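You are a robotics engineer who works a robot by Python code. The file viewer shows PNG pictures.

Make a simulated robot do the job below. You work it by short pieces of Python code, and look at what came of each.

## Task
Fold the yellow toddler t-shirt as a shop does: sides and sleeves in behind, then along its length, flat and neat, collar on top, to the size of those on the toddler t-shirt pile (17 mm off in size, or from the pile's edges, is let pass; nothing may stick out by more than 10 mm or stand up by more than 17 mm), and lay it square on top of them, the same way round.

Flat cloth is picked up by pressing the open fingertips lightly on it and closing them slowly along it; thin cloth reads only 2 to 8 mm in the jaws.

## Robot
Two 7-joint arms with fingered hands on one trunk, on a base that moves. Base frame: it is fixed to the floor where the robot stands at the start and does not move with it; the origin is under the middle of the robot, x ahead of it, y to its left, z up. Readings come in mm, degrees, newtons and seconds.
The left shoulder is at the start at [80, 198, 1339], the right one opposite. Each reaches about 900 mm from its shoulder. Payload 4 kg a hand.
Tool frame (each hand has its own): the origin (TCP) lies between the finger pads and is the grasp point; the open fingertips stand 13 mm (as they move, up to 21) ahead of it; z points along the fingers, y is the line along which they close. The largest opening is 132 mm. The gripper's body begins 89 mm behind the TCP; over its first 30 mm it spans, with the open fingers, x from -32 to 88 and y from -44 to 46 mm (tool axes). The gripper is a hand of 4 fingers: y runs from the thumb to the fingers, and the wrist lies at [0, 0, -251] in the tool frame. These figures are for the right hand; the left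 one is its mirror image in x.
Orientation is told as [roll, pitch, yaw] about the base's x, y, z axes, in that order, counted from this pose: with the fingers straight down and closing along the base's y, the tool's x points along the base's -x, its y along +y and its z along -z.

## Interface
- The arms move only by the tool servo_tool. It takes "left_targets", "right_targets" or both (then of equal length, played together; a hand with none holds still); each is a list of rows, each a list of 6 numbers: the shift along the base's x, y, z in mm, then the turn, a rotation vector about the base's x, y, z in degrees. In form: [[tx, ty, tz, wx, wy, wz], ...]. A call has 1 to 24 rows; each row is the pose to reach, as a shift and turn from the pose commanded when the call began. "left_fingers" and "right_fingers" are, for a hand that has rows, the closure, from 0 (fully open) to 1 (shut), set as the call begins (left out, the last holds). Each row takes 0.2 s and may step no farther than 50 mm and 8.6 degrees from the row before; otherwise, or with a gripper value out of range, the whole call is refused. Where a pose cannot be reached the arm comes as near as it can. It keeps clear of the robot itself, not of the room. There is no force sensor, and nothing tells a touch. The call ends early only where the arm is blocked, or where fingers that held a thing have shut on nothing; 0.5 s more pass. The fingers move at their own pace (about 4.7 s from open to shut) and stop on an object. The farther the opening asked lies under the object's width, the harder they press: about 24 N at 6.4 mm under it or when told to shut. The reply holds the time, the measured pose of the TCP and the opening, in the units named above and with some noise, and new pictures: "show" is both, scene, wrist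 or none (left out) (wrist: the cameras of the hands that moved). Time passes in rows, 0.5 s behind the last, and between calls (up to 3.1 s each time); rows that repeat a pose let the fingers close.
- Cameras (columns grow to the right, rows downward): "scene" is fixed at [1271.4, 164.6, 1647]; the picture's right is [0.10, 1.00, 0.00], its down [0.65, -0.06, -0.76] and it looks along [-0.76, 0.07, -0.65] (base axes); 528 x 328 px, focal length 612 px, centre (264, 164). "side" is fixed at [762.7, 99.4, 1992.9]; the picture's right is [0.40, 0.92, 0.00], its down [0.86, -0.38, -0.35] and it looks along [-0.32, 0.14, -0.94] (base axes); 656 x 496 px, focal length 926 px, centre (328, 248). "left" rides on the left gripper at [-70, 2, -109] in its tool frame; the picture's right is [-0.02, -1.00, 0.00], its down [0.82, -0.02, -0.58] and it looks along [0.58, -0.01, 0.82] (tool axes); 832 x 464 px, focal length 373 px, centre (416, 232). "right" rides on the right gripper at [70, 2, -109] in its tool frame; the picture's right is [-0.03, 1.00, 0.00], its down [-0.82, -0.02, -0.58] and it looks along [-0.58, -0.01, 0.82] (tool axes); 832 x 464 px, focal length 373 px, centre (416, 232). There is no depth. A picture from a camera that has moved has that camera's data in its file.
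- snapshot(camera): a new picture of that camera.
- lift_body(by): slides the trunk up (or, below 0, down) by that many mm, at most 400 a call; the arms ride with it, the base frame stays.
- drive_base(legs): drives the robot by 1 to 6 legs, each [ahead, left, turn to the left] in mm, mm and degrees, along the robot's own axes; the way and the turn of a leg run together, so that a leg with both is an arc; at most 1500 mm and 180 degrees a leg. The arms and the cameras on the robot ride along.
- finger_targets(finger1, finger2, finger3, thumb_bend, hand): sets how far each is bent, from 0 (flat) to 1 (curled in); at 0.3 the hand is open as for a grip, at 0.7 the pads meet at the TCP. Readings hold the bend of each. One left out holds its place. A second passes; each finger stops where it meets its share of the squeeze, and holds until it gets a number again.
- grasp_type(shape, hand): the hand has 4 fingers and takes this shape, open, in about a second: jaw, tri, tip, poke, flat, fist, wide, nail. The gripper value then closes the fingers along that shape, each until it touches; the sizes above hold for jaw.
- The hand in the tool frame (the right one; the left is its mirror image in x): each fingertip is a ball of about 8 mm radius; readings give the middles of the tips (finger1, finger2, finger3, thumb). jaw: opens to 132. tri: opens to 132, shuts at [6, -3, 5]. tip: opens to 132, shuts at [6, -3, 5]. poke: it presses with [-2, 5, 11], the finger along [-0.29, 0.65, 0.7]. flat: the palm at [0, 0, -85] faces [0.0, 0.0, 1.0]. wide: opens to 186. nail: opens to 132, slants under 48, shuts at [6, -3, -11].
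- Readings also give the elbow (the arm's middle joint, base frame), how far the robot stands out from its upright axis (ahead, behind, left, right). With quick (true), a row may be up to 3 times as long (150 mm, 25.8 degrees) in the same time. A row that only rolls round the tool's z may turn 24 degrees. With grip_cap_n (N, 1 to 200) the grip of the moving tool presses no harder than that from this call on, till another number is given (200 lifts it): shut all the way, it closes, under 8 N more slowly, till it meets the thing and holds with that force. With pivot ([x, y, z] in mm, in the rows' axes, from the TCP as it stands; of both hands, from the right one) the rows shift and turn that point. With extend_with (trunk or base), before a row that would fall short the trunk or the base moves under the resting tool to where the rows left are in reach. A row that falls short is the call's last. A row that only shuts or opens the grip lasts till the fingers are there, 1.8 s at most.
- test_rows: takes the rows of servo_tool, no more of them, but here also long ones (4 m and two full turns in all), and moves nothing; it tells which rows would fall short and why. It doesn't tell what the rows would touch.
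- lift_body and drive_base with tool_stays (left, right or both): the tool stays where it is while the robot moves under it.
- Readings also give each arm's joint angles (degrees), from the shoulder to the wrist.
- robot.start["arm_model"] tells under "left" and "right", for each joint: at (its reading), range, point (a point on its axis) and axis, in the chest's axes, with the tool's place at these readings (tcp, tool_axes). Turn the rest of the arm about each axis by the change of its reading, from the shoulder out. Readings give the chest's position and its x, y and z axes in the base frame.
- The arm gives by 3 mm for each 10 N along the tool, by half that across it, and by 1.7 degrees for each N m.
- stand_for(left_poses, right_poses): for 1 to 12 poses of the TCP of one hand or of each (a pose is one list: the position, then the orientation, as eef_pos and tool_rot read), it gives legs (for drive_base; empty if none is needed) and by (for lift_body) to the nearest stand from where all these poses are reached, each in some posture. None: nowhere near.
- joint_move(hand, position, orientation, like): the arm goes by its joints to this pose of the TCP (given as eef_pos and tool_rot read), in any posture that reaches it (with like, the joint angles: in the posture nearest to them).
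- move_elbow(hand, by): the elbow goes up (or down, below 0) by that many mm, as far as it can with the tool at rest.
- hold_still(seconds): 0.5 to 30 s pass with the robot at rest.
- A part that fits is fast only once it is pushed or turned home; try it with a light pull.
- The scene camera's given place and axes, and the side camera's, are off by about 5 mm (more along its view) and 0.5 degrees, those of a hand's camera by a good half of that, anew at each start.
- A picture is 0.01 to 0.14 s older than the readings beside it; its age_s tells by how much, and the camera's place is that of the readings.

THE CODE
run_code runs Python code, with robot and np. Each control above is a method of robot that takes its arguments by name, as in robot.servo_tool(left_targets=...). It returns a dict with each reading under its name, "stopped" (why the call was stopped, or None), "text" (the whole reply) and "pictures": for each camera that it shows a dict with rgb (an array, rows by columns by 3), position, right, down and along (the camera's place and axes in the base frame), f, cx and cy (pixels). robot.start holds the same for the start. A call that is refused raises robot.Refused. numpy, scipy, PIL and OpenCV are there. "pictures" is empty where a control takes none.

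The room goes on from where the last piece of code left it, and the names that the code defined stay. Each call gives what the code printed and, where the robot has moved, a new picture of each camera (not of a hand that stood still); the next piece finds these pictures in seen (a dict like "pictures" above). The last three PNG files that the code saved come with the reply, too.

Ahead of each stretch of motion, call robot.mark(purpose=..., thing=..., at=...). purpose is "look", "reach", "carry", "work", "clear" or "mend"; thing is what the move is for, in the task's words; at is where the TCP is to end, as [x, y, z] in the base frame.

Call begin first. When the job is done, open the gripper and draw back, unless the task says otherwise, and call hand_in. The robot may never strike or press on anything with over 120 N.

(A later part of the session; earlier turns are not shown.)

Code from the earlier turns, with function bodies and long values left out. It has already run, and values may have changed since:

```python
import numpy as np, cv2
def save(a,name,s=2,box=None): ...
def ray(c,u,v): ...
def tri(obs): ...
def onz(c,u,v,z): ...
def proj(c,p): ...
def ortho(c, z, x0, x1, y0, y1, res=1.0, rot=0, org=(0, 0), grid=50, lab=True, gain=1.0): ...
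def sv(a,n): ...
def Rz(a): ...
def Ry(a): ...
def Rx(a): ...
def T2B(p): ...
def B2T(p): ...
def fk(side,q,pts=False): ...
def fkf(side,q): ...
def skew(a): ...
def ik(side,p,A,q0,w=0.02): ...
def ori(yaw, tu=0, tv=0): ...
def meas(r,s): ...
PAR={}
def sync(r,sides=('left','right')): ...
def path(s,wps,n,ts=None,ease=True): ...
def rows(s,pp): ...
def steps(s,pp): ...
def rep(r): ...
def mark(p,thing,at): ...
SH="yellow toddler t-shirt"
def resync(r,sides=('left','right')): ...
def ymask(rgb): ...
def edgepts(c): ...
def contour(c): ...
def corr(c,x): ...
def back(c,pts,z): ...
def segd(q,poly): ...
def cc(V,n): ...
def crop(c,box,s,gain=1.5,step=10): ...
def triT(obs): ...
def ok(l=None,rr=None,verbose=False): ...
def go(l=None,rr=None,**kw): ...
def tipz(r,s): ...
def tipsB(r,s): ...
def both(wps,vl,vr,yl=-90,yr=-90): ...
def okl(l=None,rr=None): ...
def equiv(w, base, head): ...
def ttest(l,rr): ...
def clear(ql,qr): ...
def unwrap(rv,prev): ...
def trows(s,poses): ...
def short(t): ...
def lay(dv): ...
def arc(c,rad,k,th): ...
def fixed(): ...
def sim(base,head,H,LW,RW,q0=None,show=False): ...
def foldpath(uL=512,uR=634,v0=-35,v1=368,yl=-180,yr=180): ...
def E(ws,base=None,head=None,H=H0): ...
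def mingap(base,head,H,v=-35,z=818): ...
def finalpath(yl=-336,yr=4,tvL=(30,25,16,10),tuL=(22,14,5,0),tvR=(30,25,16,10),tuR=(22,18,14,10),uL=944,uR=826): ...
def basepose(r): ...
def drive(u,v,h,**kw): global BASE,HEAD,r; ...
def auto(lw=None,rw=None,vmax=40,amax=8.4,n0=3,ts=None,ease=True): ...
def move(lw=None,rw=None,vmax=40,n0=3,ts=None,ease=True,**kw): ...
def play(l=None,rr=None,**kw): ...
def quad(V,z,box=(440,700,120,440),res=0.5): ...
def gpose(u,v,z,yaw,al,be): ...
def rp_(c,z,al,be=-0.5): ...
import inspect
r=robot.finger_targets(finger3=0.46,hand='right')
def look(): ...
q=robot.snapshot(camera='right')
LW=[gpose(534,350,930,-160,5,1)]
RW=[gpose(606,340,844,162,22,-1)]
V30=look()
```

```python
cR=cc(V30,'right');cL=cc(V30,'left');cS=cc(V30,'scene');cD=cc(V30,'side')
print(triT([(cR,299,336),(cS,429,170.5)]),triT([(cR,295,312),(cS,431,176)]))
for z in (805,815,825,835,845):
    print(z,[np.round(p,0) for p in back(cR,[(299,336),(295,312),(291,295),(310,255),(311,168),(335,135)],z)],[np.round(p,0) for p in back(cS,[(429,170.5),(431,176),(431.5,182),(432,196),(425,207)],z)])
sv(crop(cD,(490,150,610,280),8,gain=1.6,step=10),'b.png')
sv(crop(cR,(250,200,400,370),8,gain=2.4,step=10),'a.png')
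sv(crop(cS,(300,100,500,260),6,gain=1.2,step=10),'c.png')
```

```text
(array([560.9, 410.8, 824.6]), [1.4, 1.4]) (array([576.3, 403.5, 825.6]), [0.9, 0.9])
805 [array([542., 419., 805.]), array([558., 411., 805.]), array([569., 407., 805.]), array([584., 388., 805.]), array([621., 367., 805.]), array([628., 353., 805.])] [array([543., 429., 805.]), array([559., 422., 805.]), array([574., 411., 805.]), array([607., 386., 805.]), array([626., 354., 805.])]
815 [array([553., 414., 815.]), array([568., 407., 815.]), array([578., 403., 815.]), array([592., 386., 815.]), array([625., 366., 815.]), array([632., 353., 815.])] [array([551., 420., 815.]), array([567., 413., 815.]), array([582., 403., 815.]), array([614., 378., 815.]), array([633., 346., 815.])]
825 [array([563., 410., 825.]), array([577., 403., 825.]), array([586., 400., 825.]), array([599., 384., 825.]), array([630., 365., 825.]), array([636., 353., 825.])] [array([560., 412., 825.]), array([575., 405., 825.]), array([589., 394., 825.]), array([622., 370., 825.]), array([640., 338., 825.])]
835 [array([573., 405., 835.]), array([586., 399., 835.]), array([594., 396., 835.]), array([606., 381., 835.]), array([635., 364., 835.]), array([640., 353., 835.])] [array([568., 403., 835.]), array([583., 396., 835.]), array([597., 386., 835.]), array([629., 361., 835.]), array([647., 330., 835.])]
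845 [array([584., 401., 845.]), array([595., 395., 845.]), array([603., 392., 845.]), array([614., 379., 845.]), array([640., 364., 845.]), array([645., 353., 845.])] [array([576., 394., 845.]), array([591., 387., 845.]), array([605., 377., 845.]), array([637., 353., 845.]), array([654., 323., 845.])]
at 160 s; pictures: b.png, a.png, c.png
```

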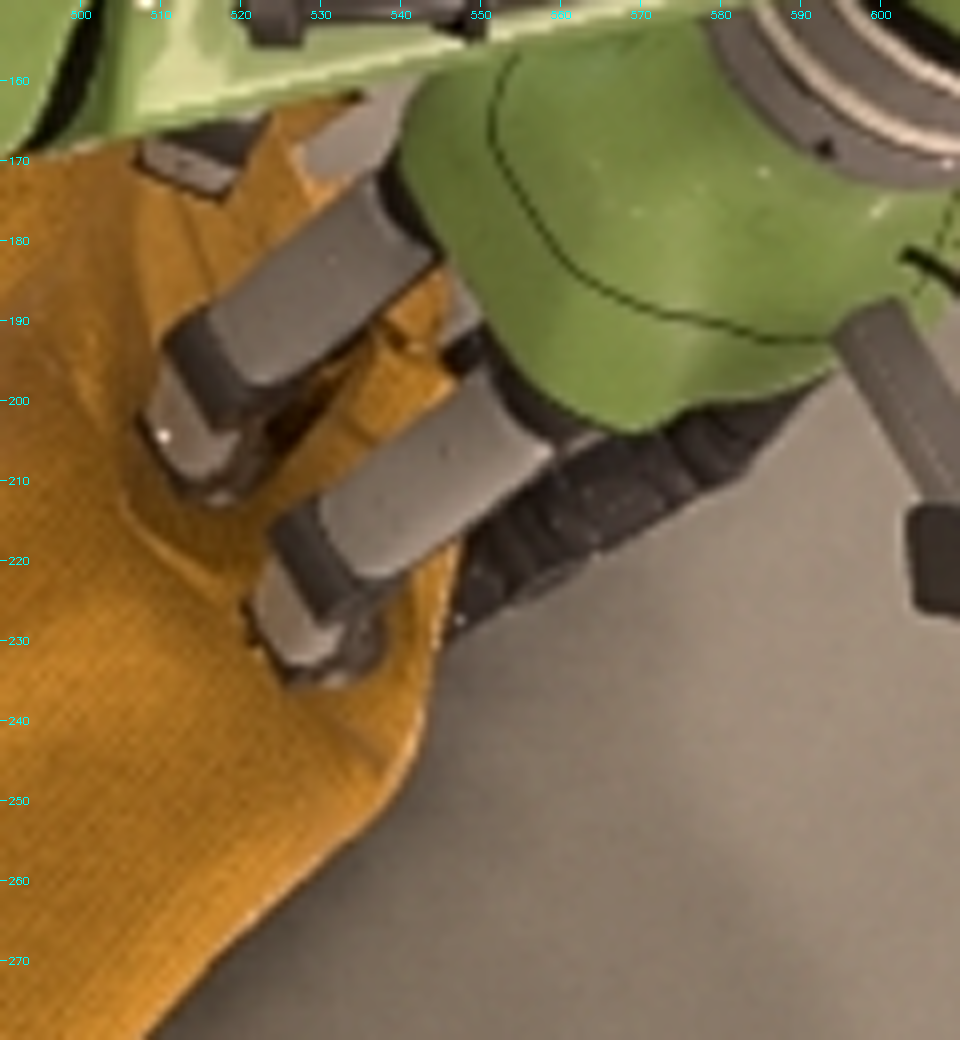

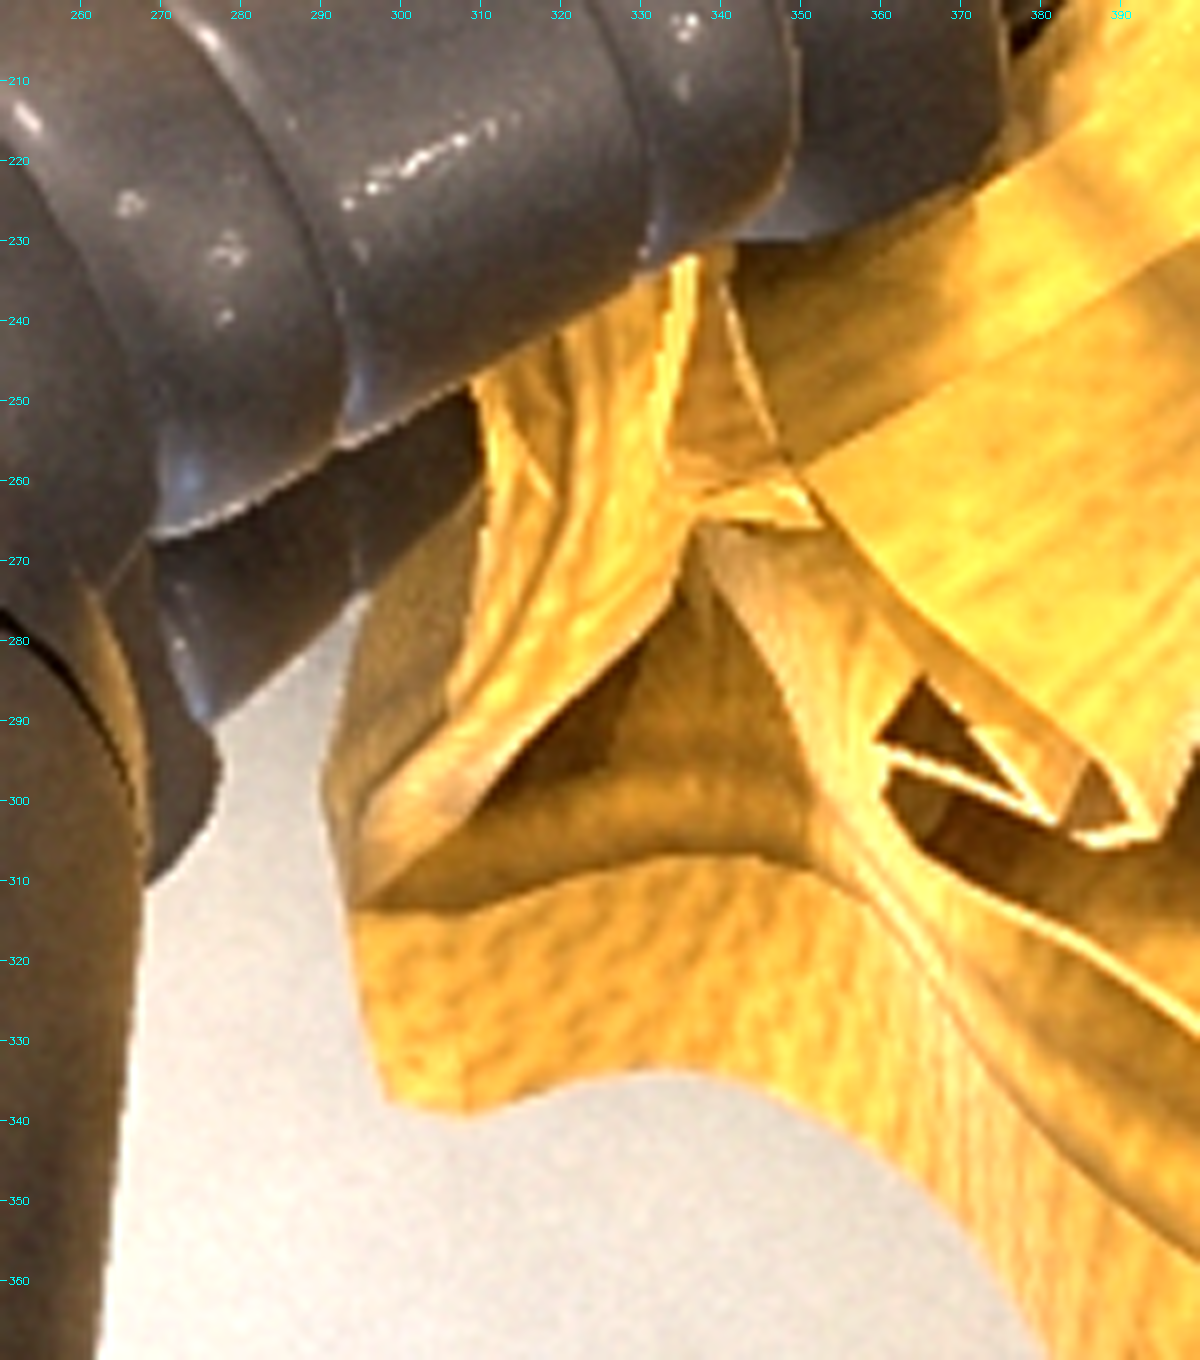

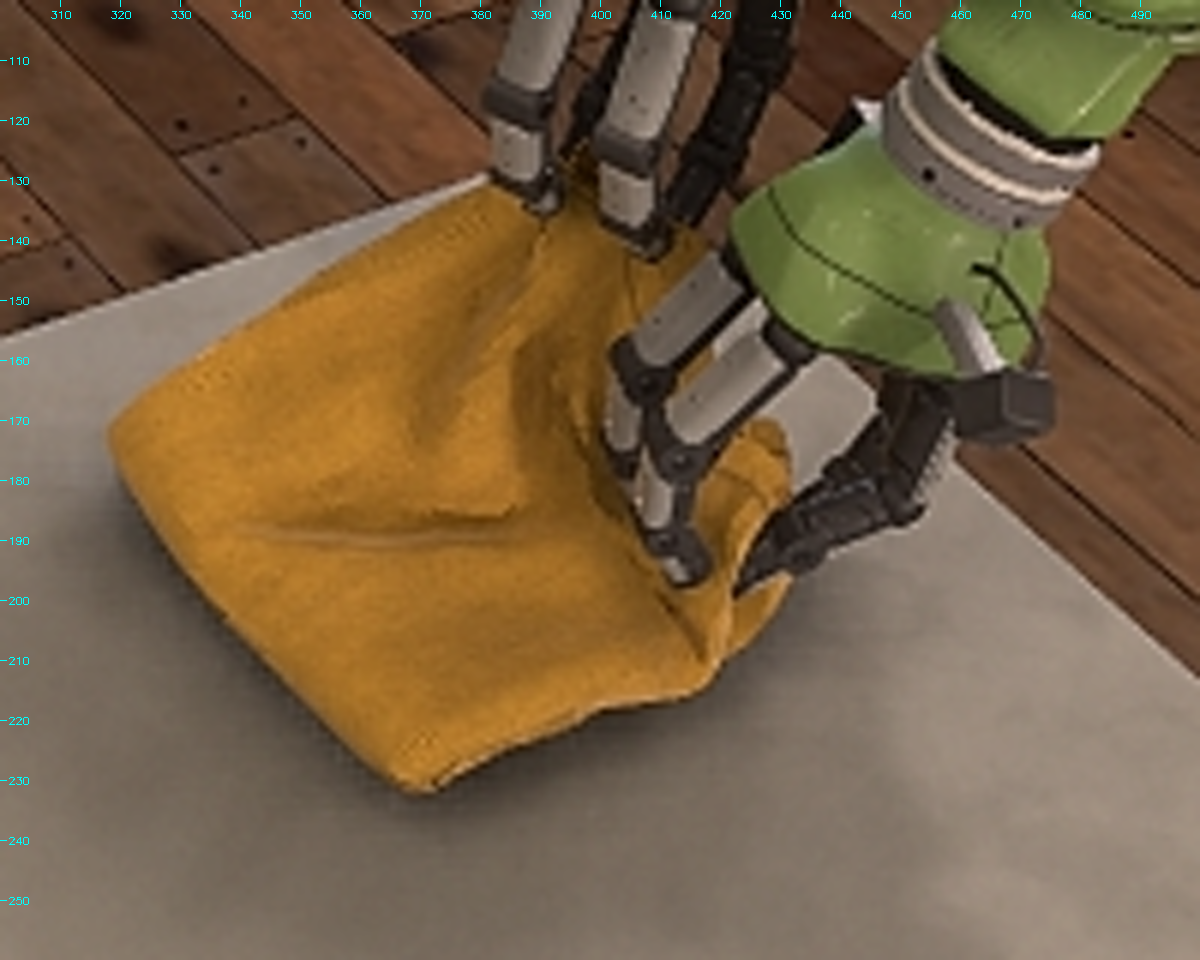

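```python
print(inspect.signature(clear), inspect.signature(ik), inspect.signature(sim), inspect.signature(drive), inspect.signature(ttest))
def tool(p):
    return np.array(p[:3],float), ori(*p[3:6])
def handpts(p,side,f3=0.7):
    # rough sphere model (centre in tool frame, radius)
    sx=1 if side=='right' else -1
    pts=[]
    for x in (18,-18):
        for sy in (1,-1):
            if side=='right' and x==-18 and sy==-1 and f3<0.4:
                ch=[(71,6),(80,-15),(72,-50),(35,-85)]
            else: ch=[(8,5),(30,-4),(55,-32),(33,-85)]
            for a,b in zip(ch[:-1],ch[1:]):
                for t in np.linspace(0,1,5):
                    y=a[0]+(b[0]-a[0])*t; z=a[1]+(b[1]-a[1])*t
                    pts.append((sx*x,sy*y,z,11))
    for z in (-100,-115,-130):
        for y in (-15,0,15): pts.append((0,y,z,35))
    for z in (-160,-190,-220,-251): pts.append((0,0,z,42))
    pts.append((sx*70,0,-109,20))
    pts=np.array(pts,float); o,R=tool(p)
    return o+pts[:,:3]@R.T, pts[:,3]
def hgap(pl,pr,f3=0.7):
    A,ra=handpts(pl,'left');B,rb=handpts(pr,'right',f3)
    D=np.linalg.norm(A[:,None]-B[None],axis=2)-ra[:,None]-rb[None]
    i,j=np.unravel_index(D.argmin(),D.shape)
    return round(D.min(),1),np.round(A[i]),np.round(B[j])
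print('now',hgap(PAR['left'],PAR['right']))
for bl in (1,12,-12):
    pl=gpose(534,350,930,-160,5,bl); o,R=tool(pl); print(bl,np.round(o+R@[0,0,-251]))
for yw,u in ((180,604),(186,606),(192,610)):
    pr=gpose(u,349,842,yw,22,-1); o,R=tool(pr)
    print(yw,'tip',np.round(o+R@[-17.8,-71.1,6],1),'thumb',np.round(o+R@[18,0,4]),'wrist',np.round(o+R@[0,0,-251]))
    for bl in (1,12,-12):
        print('   ',bl,hgap(gpose(534,350,930,-160,5,bl),pr,0.3))
```

```text
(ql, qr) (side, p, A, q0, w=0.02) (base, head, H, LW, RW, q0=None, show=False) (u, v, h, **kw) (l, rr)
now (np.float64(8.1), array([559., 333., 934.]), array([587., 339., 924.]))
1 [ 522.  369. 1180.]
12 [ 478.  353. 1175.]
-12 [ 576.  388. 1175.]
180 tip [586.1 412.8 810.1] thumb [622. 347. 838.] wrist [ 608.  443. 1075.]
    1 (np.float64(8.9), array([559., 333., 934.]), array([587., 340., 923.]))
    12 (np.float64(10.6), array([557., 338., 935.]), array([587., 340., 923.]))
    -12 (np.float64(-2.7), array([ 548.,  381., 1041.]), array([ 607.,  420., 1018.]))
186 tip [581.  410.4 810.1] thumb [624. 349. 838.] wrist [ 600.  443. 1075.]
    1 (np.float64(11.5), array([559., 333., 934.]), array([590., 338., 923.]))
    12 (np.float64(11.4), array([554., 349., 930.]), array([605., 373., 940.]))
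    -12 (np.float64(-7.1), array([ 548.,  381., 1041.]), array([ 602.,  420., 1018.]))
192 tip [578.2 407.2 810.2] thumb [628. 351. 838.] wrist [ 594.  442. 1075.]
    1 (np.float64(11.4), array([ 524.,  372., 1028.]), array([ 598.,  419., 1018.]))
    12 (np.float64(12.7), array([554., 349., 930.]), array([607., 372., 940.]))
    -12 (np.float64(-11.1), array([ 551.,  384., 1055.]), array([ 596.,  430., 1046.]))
at 160 s; pictures: none, as the robot has not moved
```

```python
LW=[gpose(533,350,930,-160,5,9)]
RW=[gpose(606,349,842.3,186,22,-1)]
good=okl(LW,RW)
print(good)
if good:
    mark('mend',SH,[606,349,842.3])
    r=robot.finger_targets(finger3=0.31,hand='right')
    print(r['stopped'],r['right_bend'],r['right_fingertips'])
    print('tips R',[np.round(B2T(p),1) for p in tipsB(r,'right')])
    V31=look()
    sv(crop(cc(V31,'scene'),(395,150,475,230),12,gain=1.3,step=5),'c.png')
    sv(crop(cc(V31,'right'),(200,100,500,400),4,gain=2.2,step=20),'a.png')
```

```text
right hand would fall short: row 1 (row 1: the arm would meet the other arm; short by 7.0 mm and 26.0 degrees; no clear posture reaches the last pose from here; it does with the base 0.0 mm ahead and 100.0 to the left; it does with the tool turned by [5.0, 14.0, -4.0] degrees about the base axes; with extend_with the robot looks for a place from which the rows are in reach)

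False
at 163 s; pictures: scene, side
```

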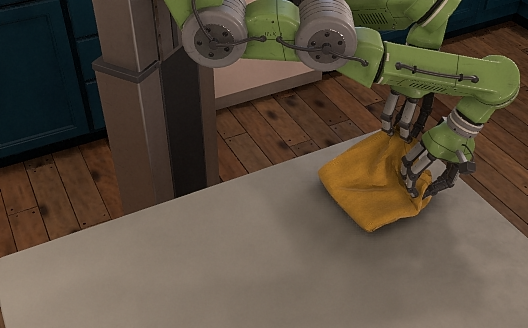

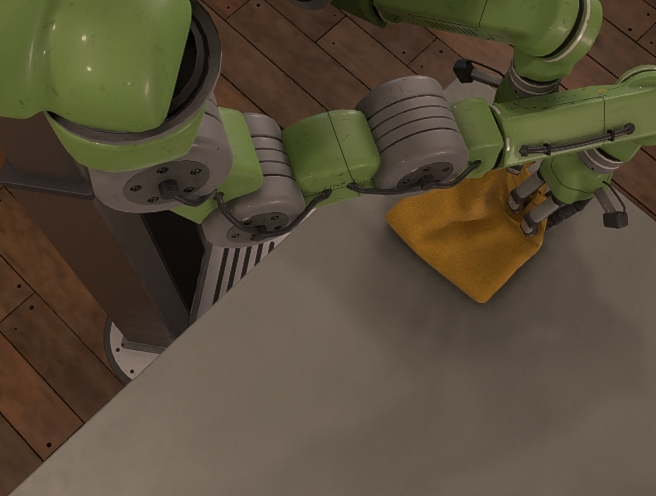

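```python
import io,contextlib
def tst(LW,RW):
    b=io.StringIO()
    with contextlib.redirect_stdout(b):
        g=okl(LW,RW)
    return g,b.getvalue().strip()[:170]
for bl,al,yw,u,br in ((16,5,186,606,-1),(22,5,186,606,-1),(28,5,186,606,-1),(20,15,186,606,-1),(16,5,178,602,-1),(22,5,178,602,-1)):
    pl=gpose(533,350,926,-160,al,bl);pr=gpose(u,349,842.3,yw,22,br)
    print(bl,al,yw,u,br,hgap(pl,pr,0.3)[0],tst([pl,pl],[PAR['right'],pr]))
```

```text
16 5 186 606 -1 12.9 (True, 'every row is in reach')
22 5 186 606 -1 12.7 (True, 'every row is in reach')
28 5 186 606 -1 12.8 (True, 'every row is in reach')
20 15 186 606 -1 12.4 (True, 'every row is in reach')
16 5 178 602 -1 8.7 (True, 'every row is in reach')
22 5 178 602 -1 9.9 (True, 'every row is in reach')
at 166 s; pictures: scene, side
```

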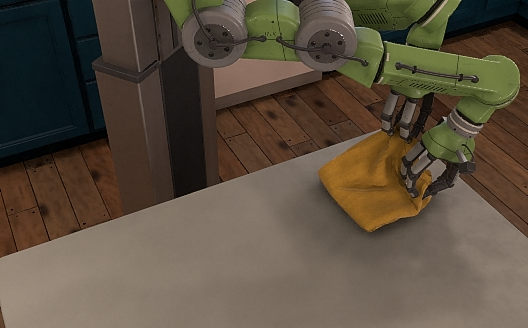

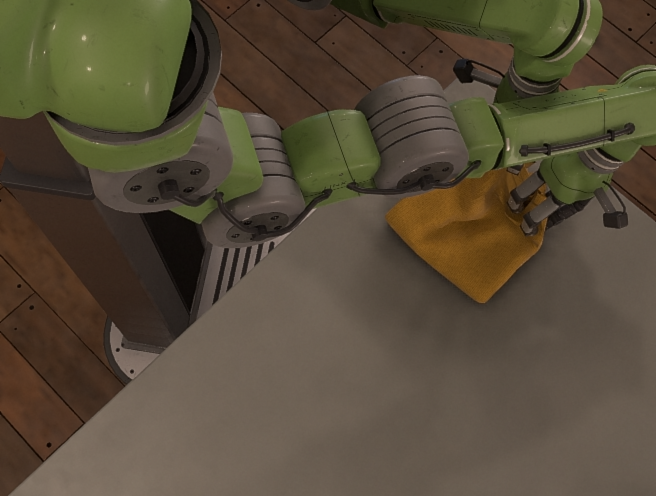

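```python
mark('mend',SH,[606,349,842.3])
r=robot.finger_targets(finger3=0.31,hand='right')
print(r['stopped'],r['right_bend'],r['right_fingertips'])
LW=[gpose(533,350,927.5,-160,5,12),gpose(533,350,926.5,-160,5,17)]
RW=[gpose(606,347,843.5,170,22,-1),gpose(606,349,842.8,186,22,-1)]
move(LW,RW,n0=8)
print('tips R',[np.round(B2T(p),1) for p in tipsB(r,'right')])
V31=look()
sv(crop(cc(V31,'scene'),(395,140,485,230),11,gain=1.3,step=5),'c.png')
sv(crop(cc(V31,'right'),(200,100,500,400),4,gain=2.2,step=20),'a.png')
sv(crop(cc(V31,'left'),(300,130,560,420),4,gain=2.0),'b.png')
```

```text
None [0.7, 0.69, 0.36, 0.68] [[17.9, 10.2, 4.0], [-18.4, 9.0, 4.6], [-18.0, -64.4, 6.1], [18.1, -7.5, 3.3]]
rows 8
right hand would fall short: row 3, 5 (row 3: the arm would meet the other arm; short by 2.0 mm and 4.0 degrees; no clear posture reaches the last pose from here; it does with the base 0.0 mm ahead and 100.0 to the left; it does with the tool turned by [5.0, 14.0, -4.0] degrees about the base axes; with extend_with the robot looks for a place from which the rows are in reach)

Traceback (most recent call last):
  File "code94", line 6, in <module>
    move(LW,RW,n0=8)
    ~~~~^^^^^^^^^^^^
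  File "code45", line 10, in move
    return go(lp,rp,**kw)
  File "code12", line 12, in go
    assert ok(l,rr),'not reachable'
           ~~^^^^^^
AssertionError: not reachable
at 168 s; pictures: scene, side
```

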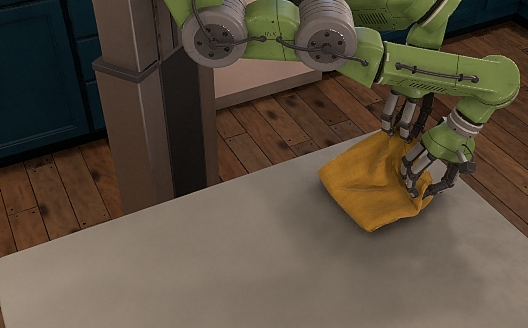

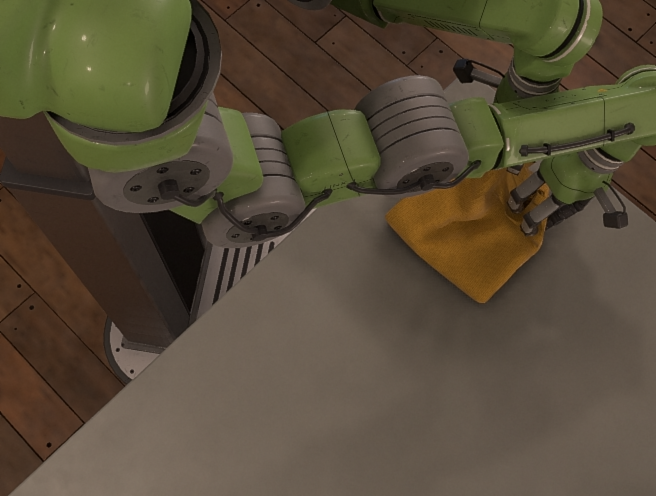

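```python
V31=look()
sv(crop(cc(V31,'scene'),(395,140,485,230),11,gain=1.3,step=5),'c.png')
sv(crop(cc(V31,'right'),(200,100,500,400),4,gain=2.2,step=20),'a.png')
```

```text
at 168 s; pictures: c.png, a.png
```

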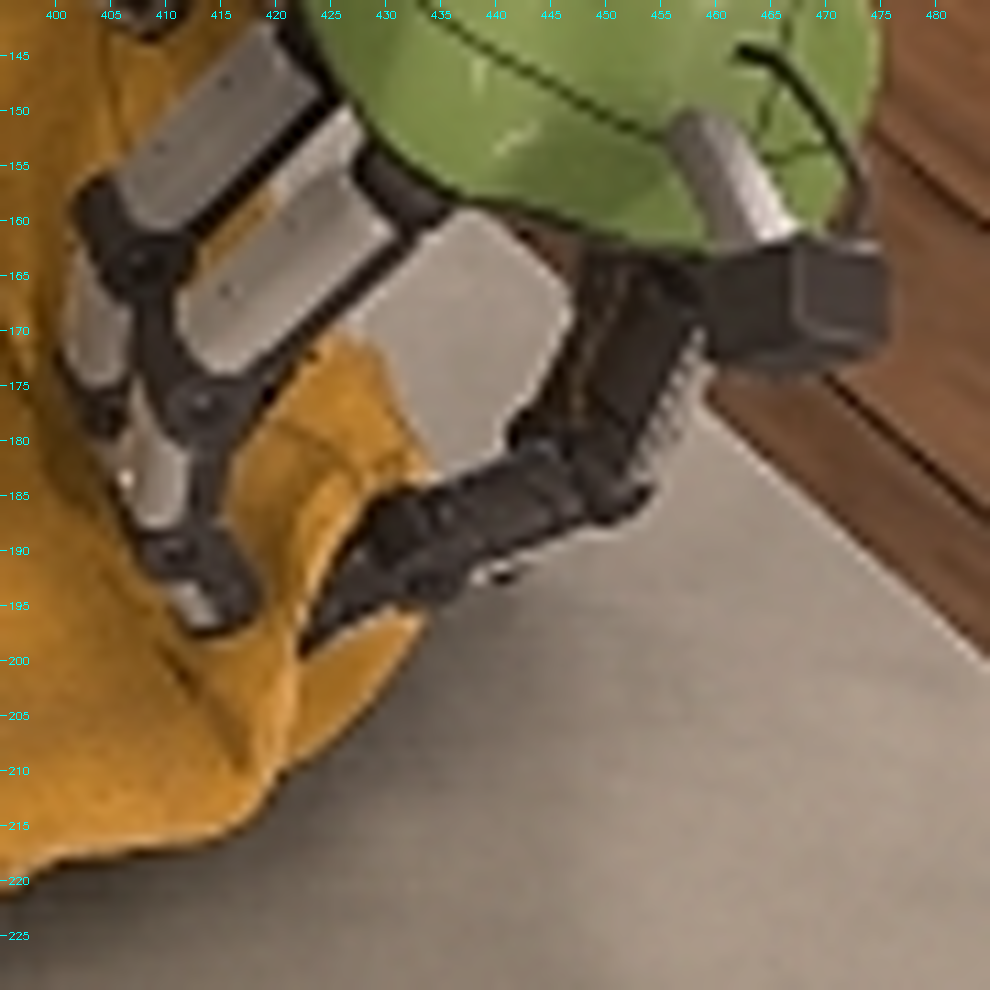

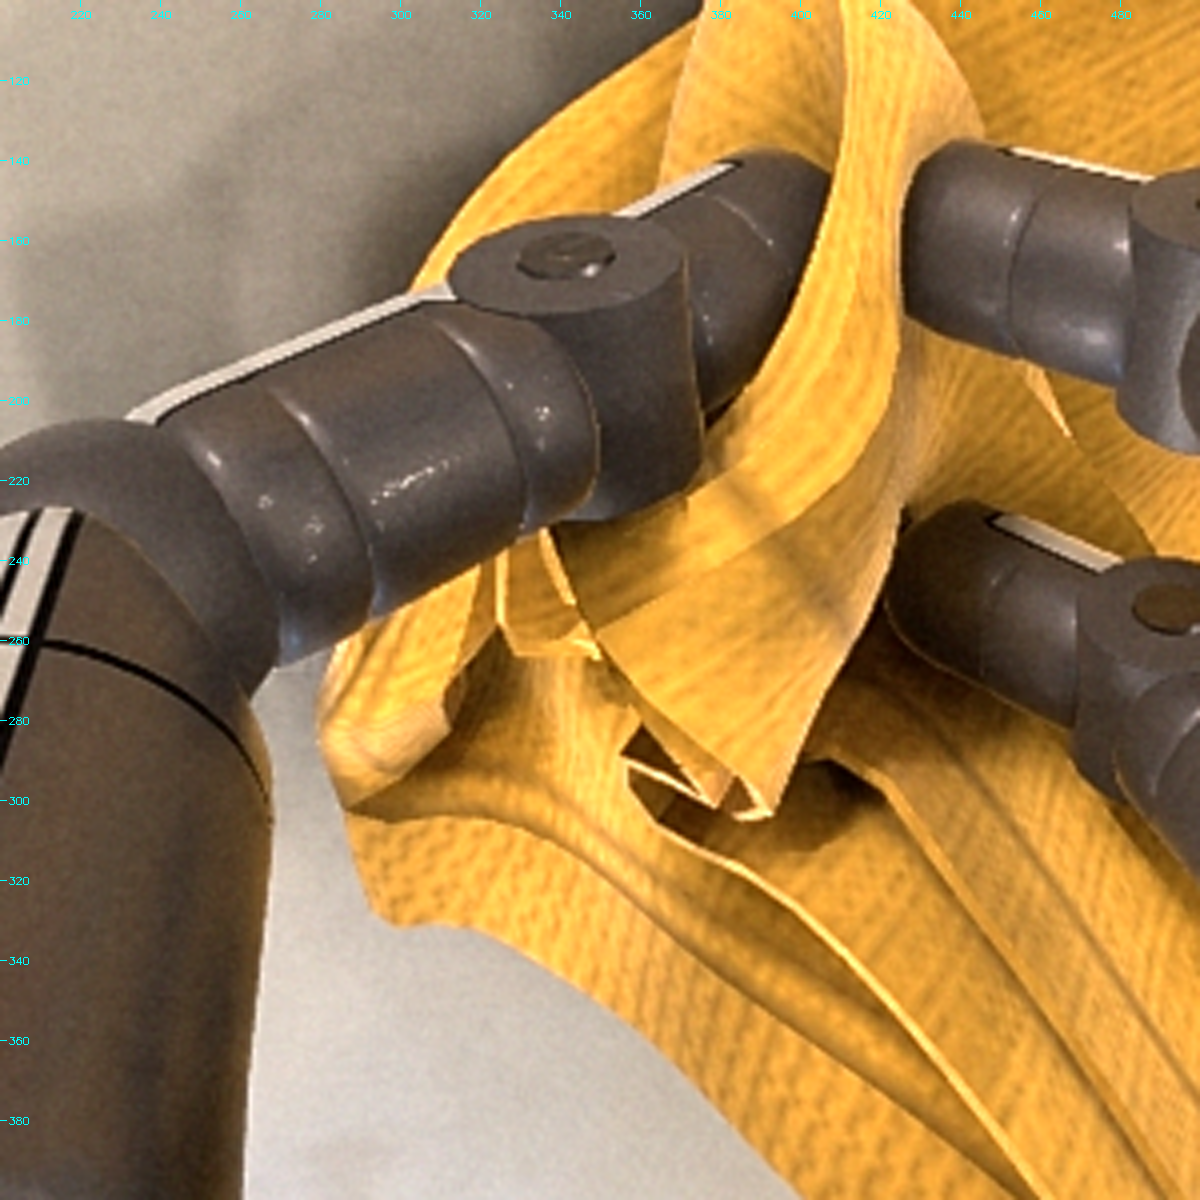

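```python
cR=cc(V31,'right');cL=cc(V31,'left');cS=cc(V31,'scene');cD=cc(V31,'side')
print(triT([(cR,294,328),(cS,429,172)]),triT([(cR,286,301),(cS,431,178)]),triT([(cR,279,283),(cS,433,183)]))
for z in (805,810,815,825,835):
    print(z,[np.round(p,0) for p in back(cR,[(294,328),(286,301),(279,283),(304,170),(350,350),(400,400)],z)],[np.round(p,0) for p in back(cS,[(429,172),(431,178),(433,183),(433,196)],z)])
sv(crop(cD,(490,130,610,280),8,gain=1.6,step=10),'b.png')
sv(crop(cL,(330,150,560,400),4,gain=2,step=10),'a.png')
```

```text
(array([560.6, 412.4, 819. ]), [1.8, 1.8]) (array([575.3, 406.7, 816.9]), [1.8, 1.8]) (array([585.5, 403.9, 814.4]), [0.5, 0.5])
805 [array([549., 418., 805.]), array([567., 411., 805.]), array([579., 407., 805.]), array([621., 370., 805.]), array([511., 404., 805.]), array([434., 403., 805.])] [array([547., 426., 805.]), array([564., 418., 805.]), array([578., 412., 805.]), array([608., 388., 805.])]
810 [array([554., 415., 810.]), array([572., 409., 810.]), array([583., 405., 810.]), array([624., 369., 810.]), array([518., 403., 810.]), array([443., 401., 810.])] [array([551., 422., 810.]), array([568., 414., 810.]), array([581., 408., 810.]), array([612., 384., 810.])]
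815 [array([559., 413., 815.]), array([576., 407., 815.]), array([587., 404., 815.]), array([626., 369., 815.]), array([524., 401., 815.]), array([452., 399., 815.])] [array([555., 418., 815.]), array([572., 410., 815.]), array([585., 404., 815.]), array([615., 380., 815.])]
825 [array([569., 409., 825.]), array([585., 403., 825.]), array([594., 400., 825.]), array([631., 368., 825.]), array([537., 397., 825.]), array([471., 396., 825.])] [array([563., 409., 825.]), array([579., 401., 825.]), array([593., 395., 825.]), array([623., 371., 825.])]
835 [array([579., 404., 835.]), array([593., 399., 835.]), array([602., 396., 835.]), array([635., 367., 835.]), array([549., 394., 835.]), array([489., 393., 835.])] [array([571., 400., 835.]), array([587., 392., 835.]), array([601., 387., 835.]), array([630., 363., 835.])]
at 168 s; pictures: b.png, a.png
```

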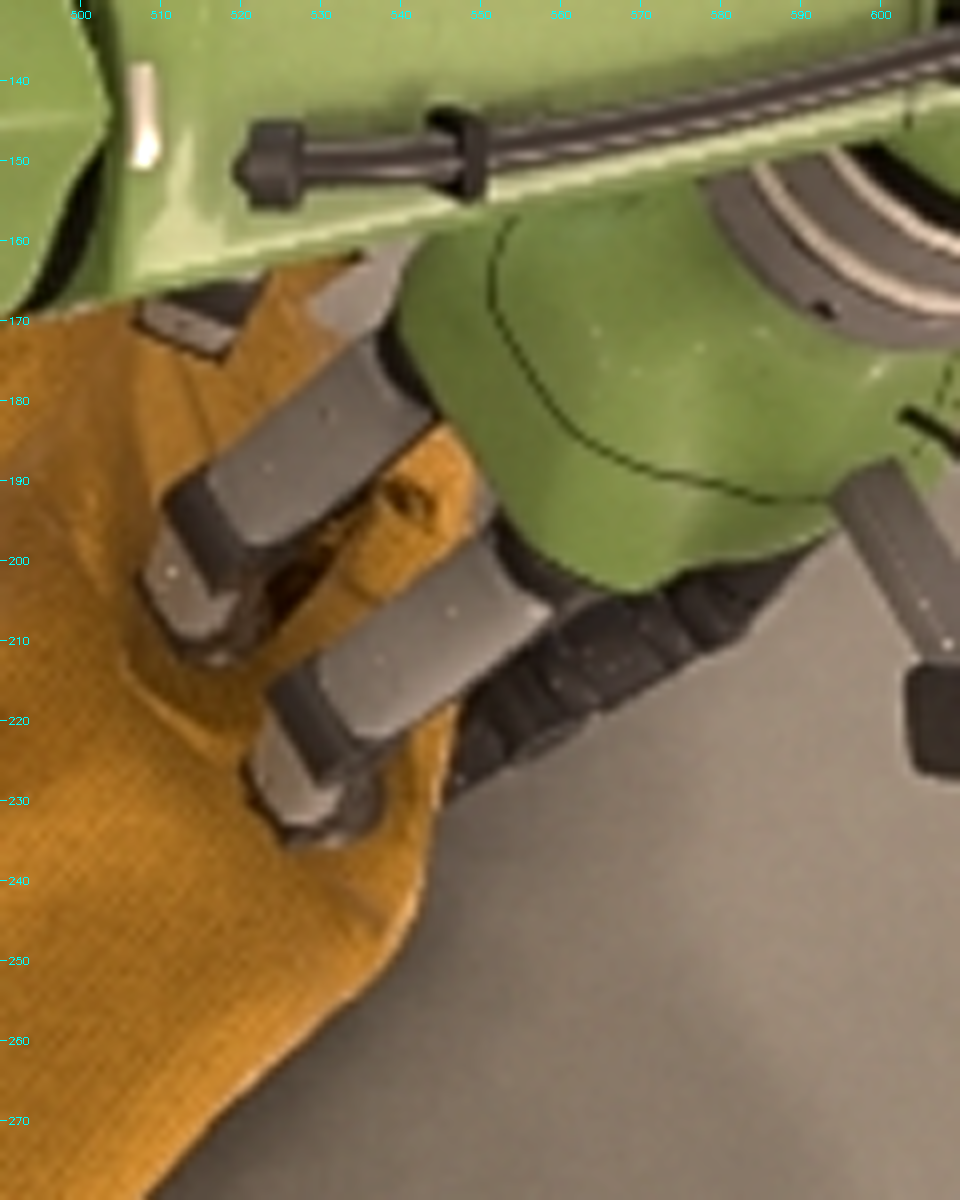

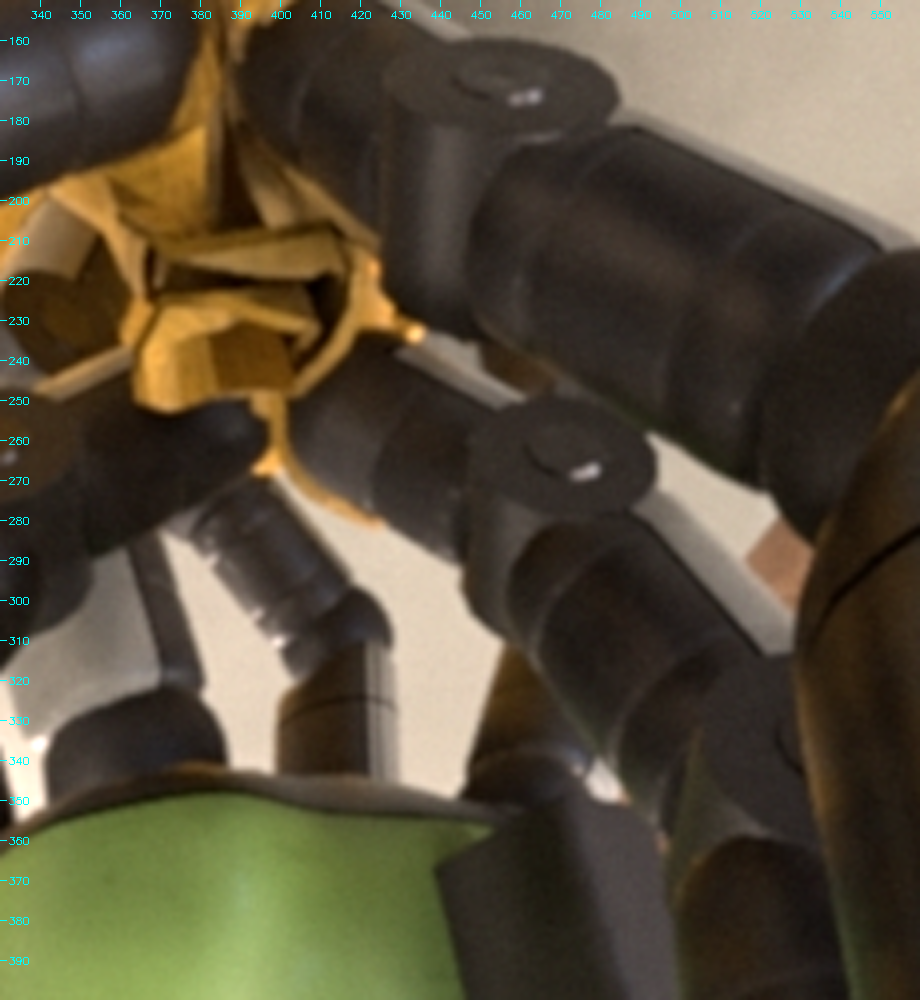

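```python
mark('mend',SH,[536,350,902])
LW=[gpose(536,350,902,-160,5,18)]
RW=[gpose(612,340,846,160,22,-1)]
print(hgap(LW[0],RW[0],0.3))
move(LW,RW,n0=6)
print('tips R',[np.round(B2T(p),1) for p in tipsB(r,'right')])
V32=look()
sv(crop(cc(V32,'scene'),(385,130,485,230),10,gain=1.3,step=5),'c.png')
sv(crop(cc(V32,'right'),(200,100,560,464),3,gain=2.2,step=20),'a.png')
sv(crop(cc(V32,'left'),(300,130,560,420),4,gain=2.0),'b.png')
```

```text
(np.float64(5.0), array([560., 328., 914.]), array([585., 319., 907.]))
rows 6
t 169.1 stopped None chest z 1327.0
left [536.2 350.5 902. ] err [0.2 0.5 0. ] aerr [ 0.3 -0.1  0. ] open 0.0 q [ -23.  -36.   59.   90.   41. -117.  -43.]
   tips y [17.4 11.5 -4.8 -1.4] z [4.7 6.7 6.1 4.5] lowest [885.2 894.2 893.6 883.9] bend [0.65, 0.68, 0.71, 0.7]
right [611.3 339.7 846.1] err [-0.7 -0.3  0.1] aerr [-0.2  0.1  0.2] open 1.5 q [-26.  22.  52.   7. 131. 130. -54.]
   tips y [ 10.2   9.  -72.2  -7.5] z [4.  4.6 5.4 3.3] lowest [838.1 837.4 806.  832. ] bend [0.7, 0.69, 0.31, 0.68]
tips R [array([624. , 323. , 846.1]), array([590.5, 337.1, 845.4]), array([617.8, 406.8, 814. ]), array([630.2, 338.4, 840. ])]
at 169 s; pictures: scene, right, left, side, c.png, a.png, b.png
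```

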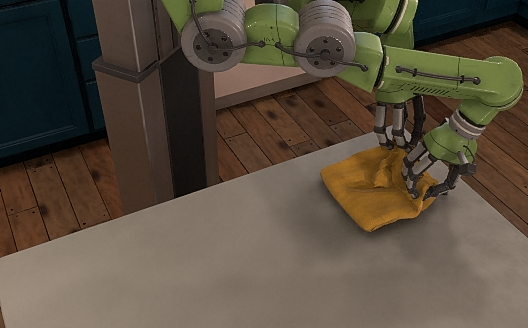

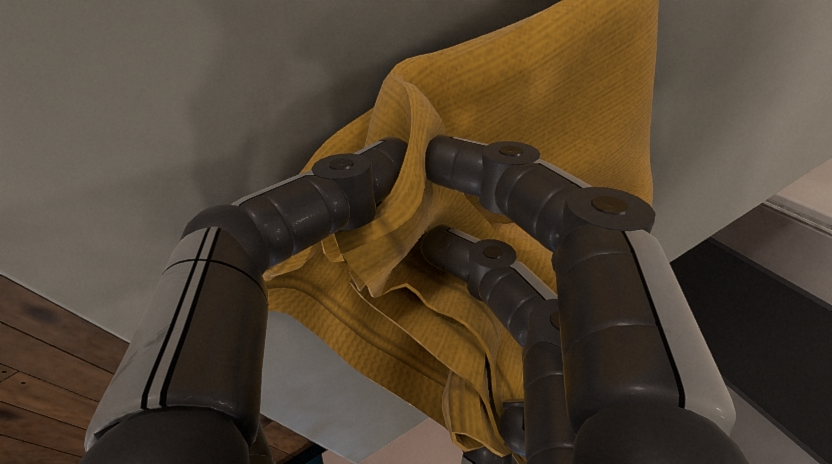

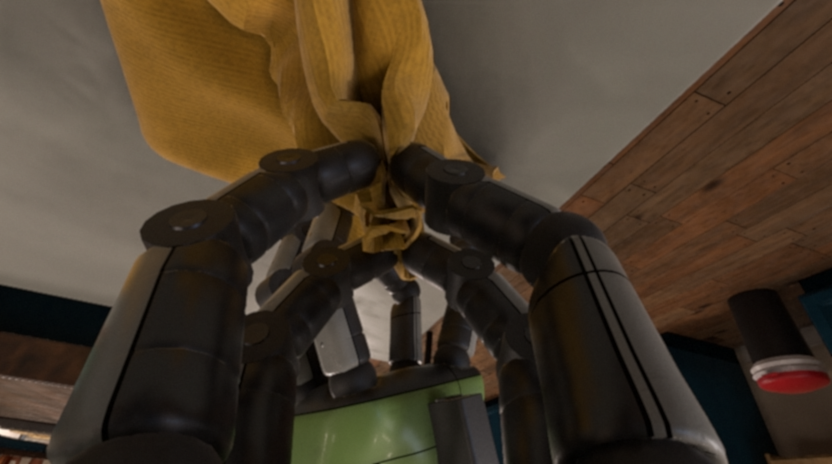

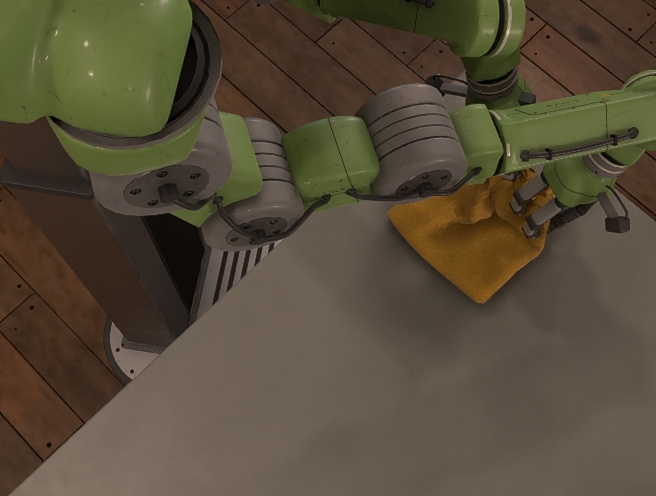

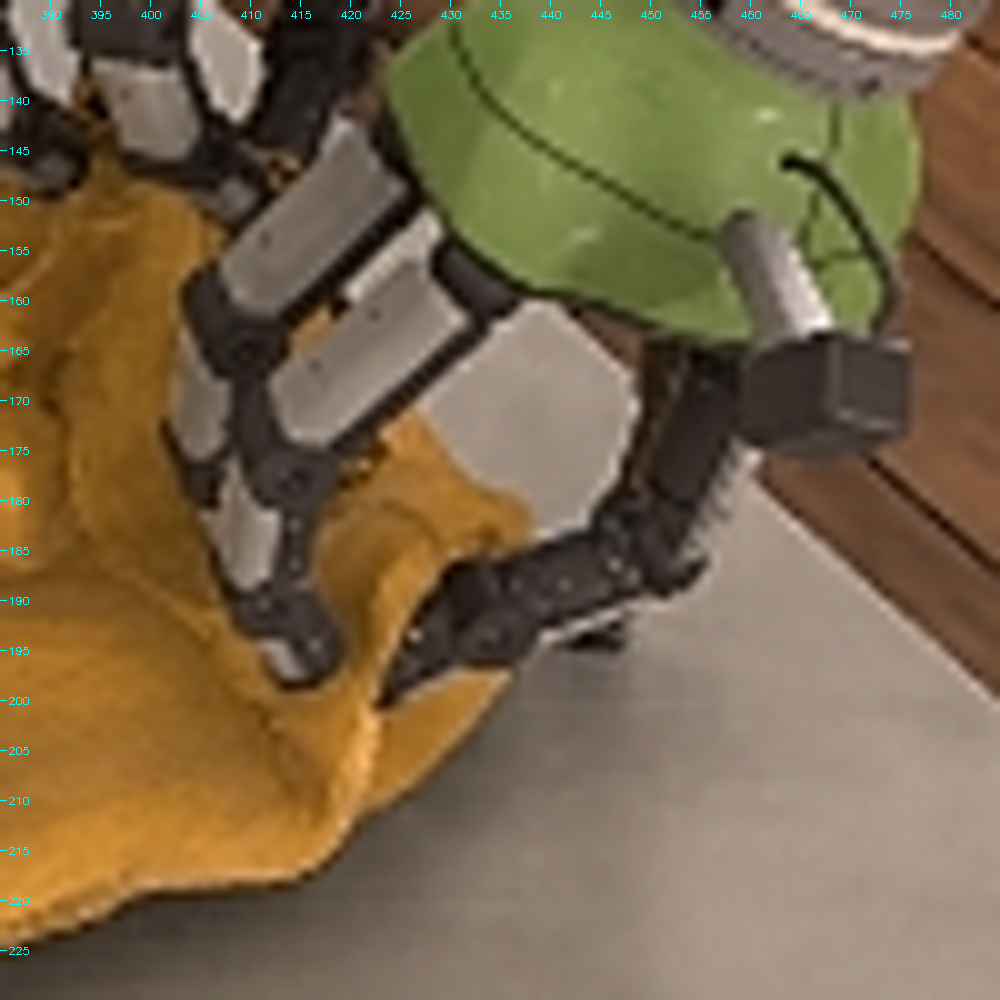

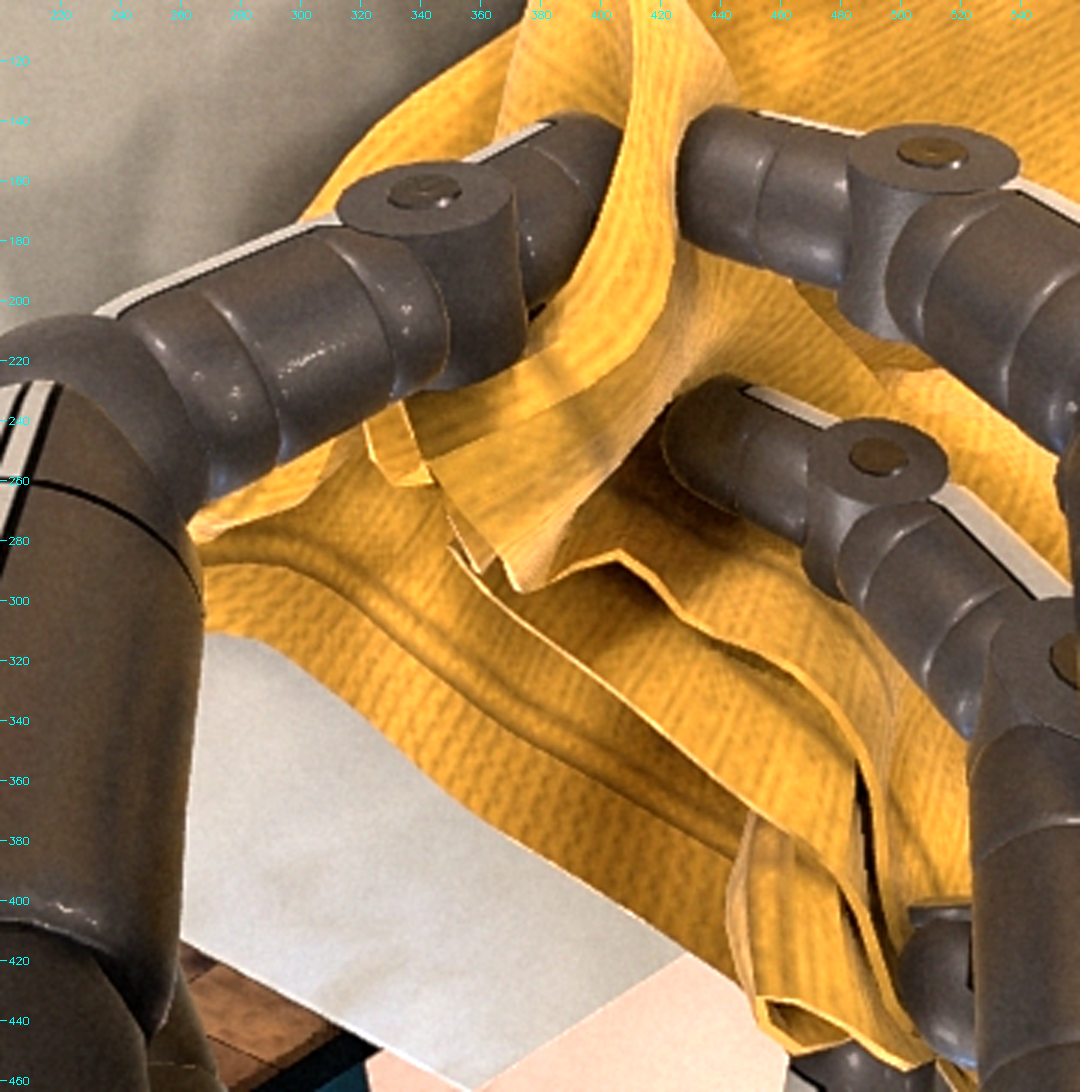

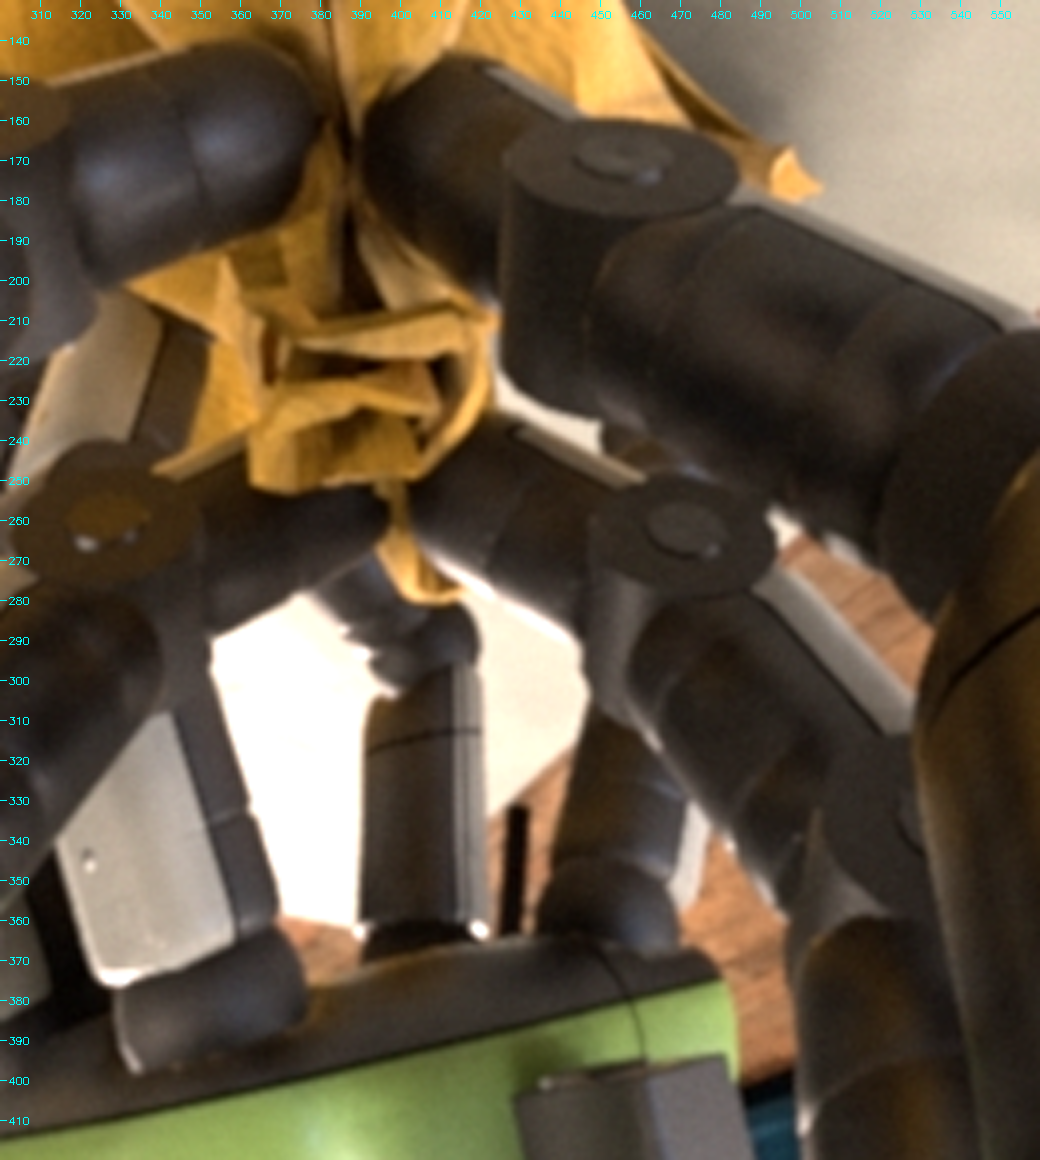

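```python
cR=cc(V32,'right');cL=cc(V32,'left');cS=cc(V32,'scene');cD=cc(V32,'side')
print(triT([(cS,437.5,180.5),(cL,498,175)]))
for px in [(270,311),(290,314),(305,323),(320,337),(350,365),(400,397),(440,425)]:
    s=[]
    for z in (810,820,830,840,850,860,880):
        p=back(cR,[px],z)[0]
        s.append((z,tuple(np.round(p[:2]).astype(int).tolist()),tuple(proj(cS,T2B(p)).tolist())))
    print(px);[print('   ',x) for x in s]
sv(crop(cS,(405,155,450,200),22,gain=1.3,step=5),'c.png')
sv(crop(cL,(380,40,560,220),6,gain=2.0),'b.png')
sv(crop(cD,(470,130,610,280),7,gain=1.6,step=10),'a.png')
```

```text
(array([580.2, 419.4, 810.6]), [0.8, 0.8])
(270, 311)
    (810, (578, 417), (435.60250791963983, 180.5055997202342))
    (820, (586, 413), (437.2857727624196, 180.1038640335501))
    (830, (595, 408), (439.00732195495095, 179.69299122884053))
    (840, (603, 403), (440.7684766361117, 179.27266599705786))
    (850, (611, 398), (442.5706194396642, 178.8425583525042))
    (860, (620, 393), (444.41519811437536, 178.40232276883697))
    (880, (636, 383), (448.23780320138513, 177.49000235405543))
(290, 314)
    (810, (570, 412), (431.01723816313034, 178.8861102509319))
    (820, (579, 408), (432.9847015119093, 178.58745298904287))
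    (830, (588, 403), (434.9976570485449, 178.28189009799877))
    (840, (597, 399), (437.05770105070985, 177.9691792658304))
    (850, (606, 394), (439.1665053624181, 177.6490667097385))
    (860, (615, 390), (441.32582191913, 177.32128648919235))
    (880, (633, 381), (445.8034294493301, 176.64159402853562))
(305, 323)
    (810, (559, 411), (427.15803050817715, 176.08375445665018))
    (820, (569, 406), (429.35802022541077, 175.96215966787014))
    (830, (579, 402), (431.6103345045496, 175.83767286827617))
    (840, (589, 397), (433.91686254323633, 175.7101896407492))
    (850, (598, 393), (436.2795855939095, 175.57960048024466))
    (860, (608, 389), (438.7005826398825, 175.44579048007236))
    (880, (628, 380), (443.72624037605044, 175.16801927681507))
(320, 337)
    (810, (545, 411), (422.81226063544693, 171.87349583067464))
    (820, (556, 406), (425.2668237457036, 172.0147612385946))
    (830, (567, 402), (427.78221640474464, 172.15952751841587))
    (840, (577, 398), (430.360728221224, 172.30792644206116))
    (850, (588, 393), (433.00476517084957, 172.4600964786285))
    (860, (599, 389), (435.7168570843226, 172.616183225338))
    (880, (621, 380), (441.35599348253123, 172.9407277034493))
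(350, 365)
    (810, (511, 411), (412.8918502249136, 162.26242696891603))
    (820, (524, 407), (415.91276684149676, 162.98948227334117))
    (830, (538, 402), (419.01545444017177, 163.73621770596048))
    (840, (551, 398), (422.2032786704388, 164.503443290231))
    (850, (564, 393), (425.4797924555842, 165.29201412149297))
    (860, (578, 389), (428.84874920195034, 166.10283354609356))
    (880, (604, 380), (435.8800949282115, 167.79509382877146))
(400, 397)
    (810, (451, 404), (393.18323908053276, 146.89771049102907))
    (820, (468, 400), (397.2961023363704, 148.5199824775542))
    (830, (486, 396), (401.5353853383398, 150.19211929058474))
    (840, (504, 392), (405.90700783463933, 151.9164559072578))
    (850, (522, 389), (410.4172650324768, 153.69547540023254))
    (860, (539, 385), (415.07285784443957, 155.53182086802687))
    (880, (575, 377), (424.8490851151405, 159.38794217540323))
(440, 425)
    (810, (380, 398), (372.114245426668, 129.7351707280432))
    (820, (403, 394), (377.3145985081193, 132.2970615535724))
    (830, (426, 391), (382.69628324627985, 134.9482832188399))
    (840, (449, 388), (388.2689522386854, 137.69359095886165))
    (850, (472, 384), (394.0429555580781, 140.5380836113489))
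    (860, (495, 381), (400.0294049088646, 143.48723522260735))
    (880, (541, 374), (412.68833308430055, 149.72350253863968))
at 169 s; pictures: c.png, b.png, a.png
```

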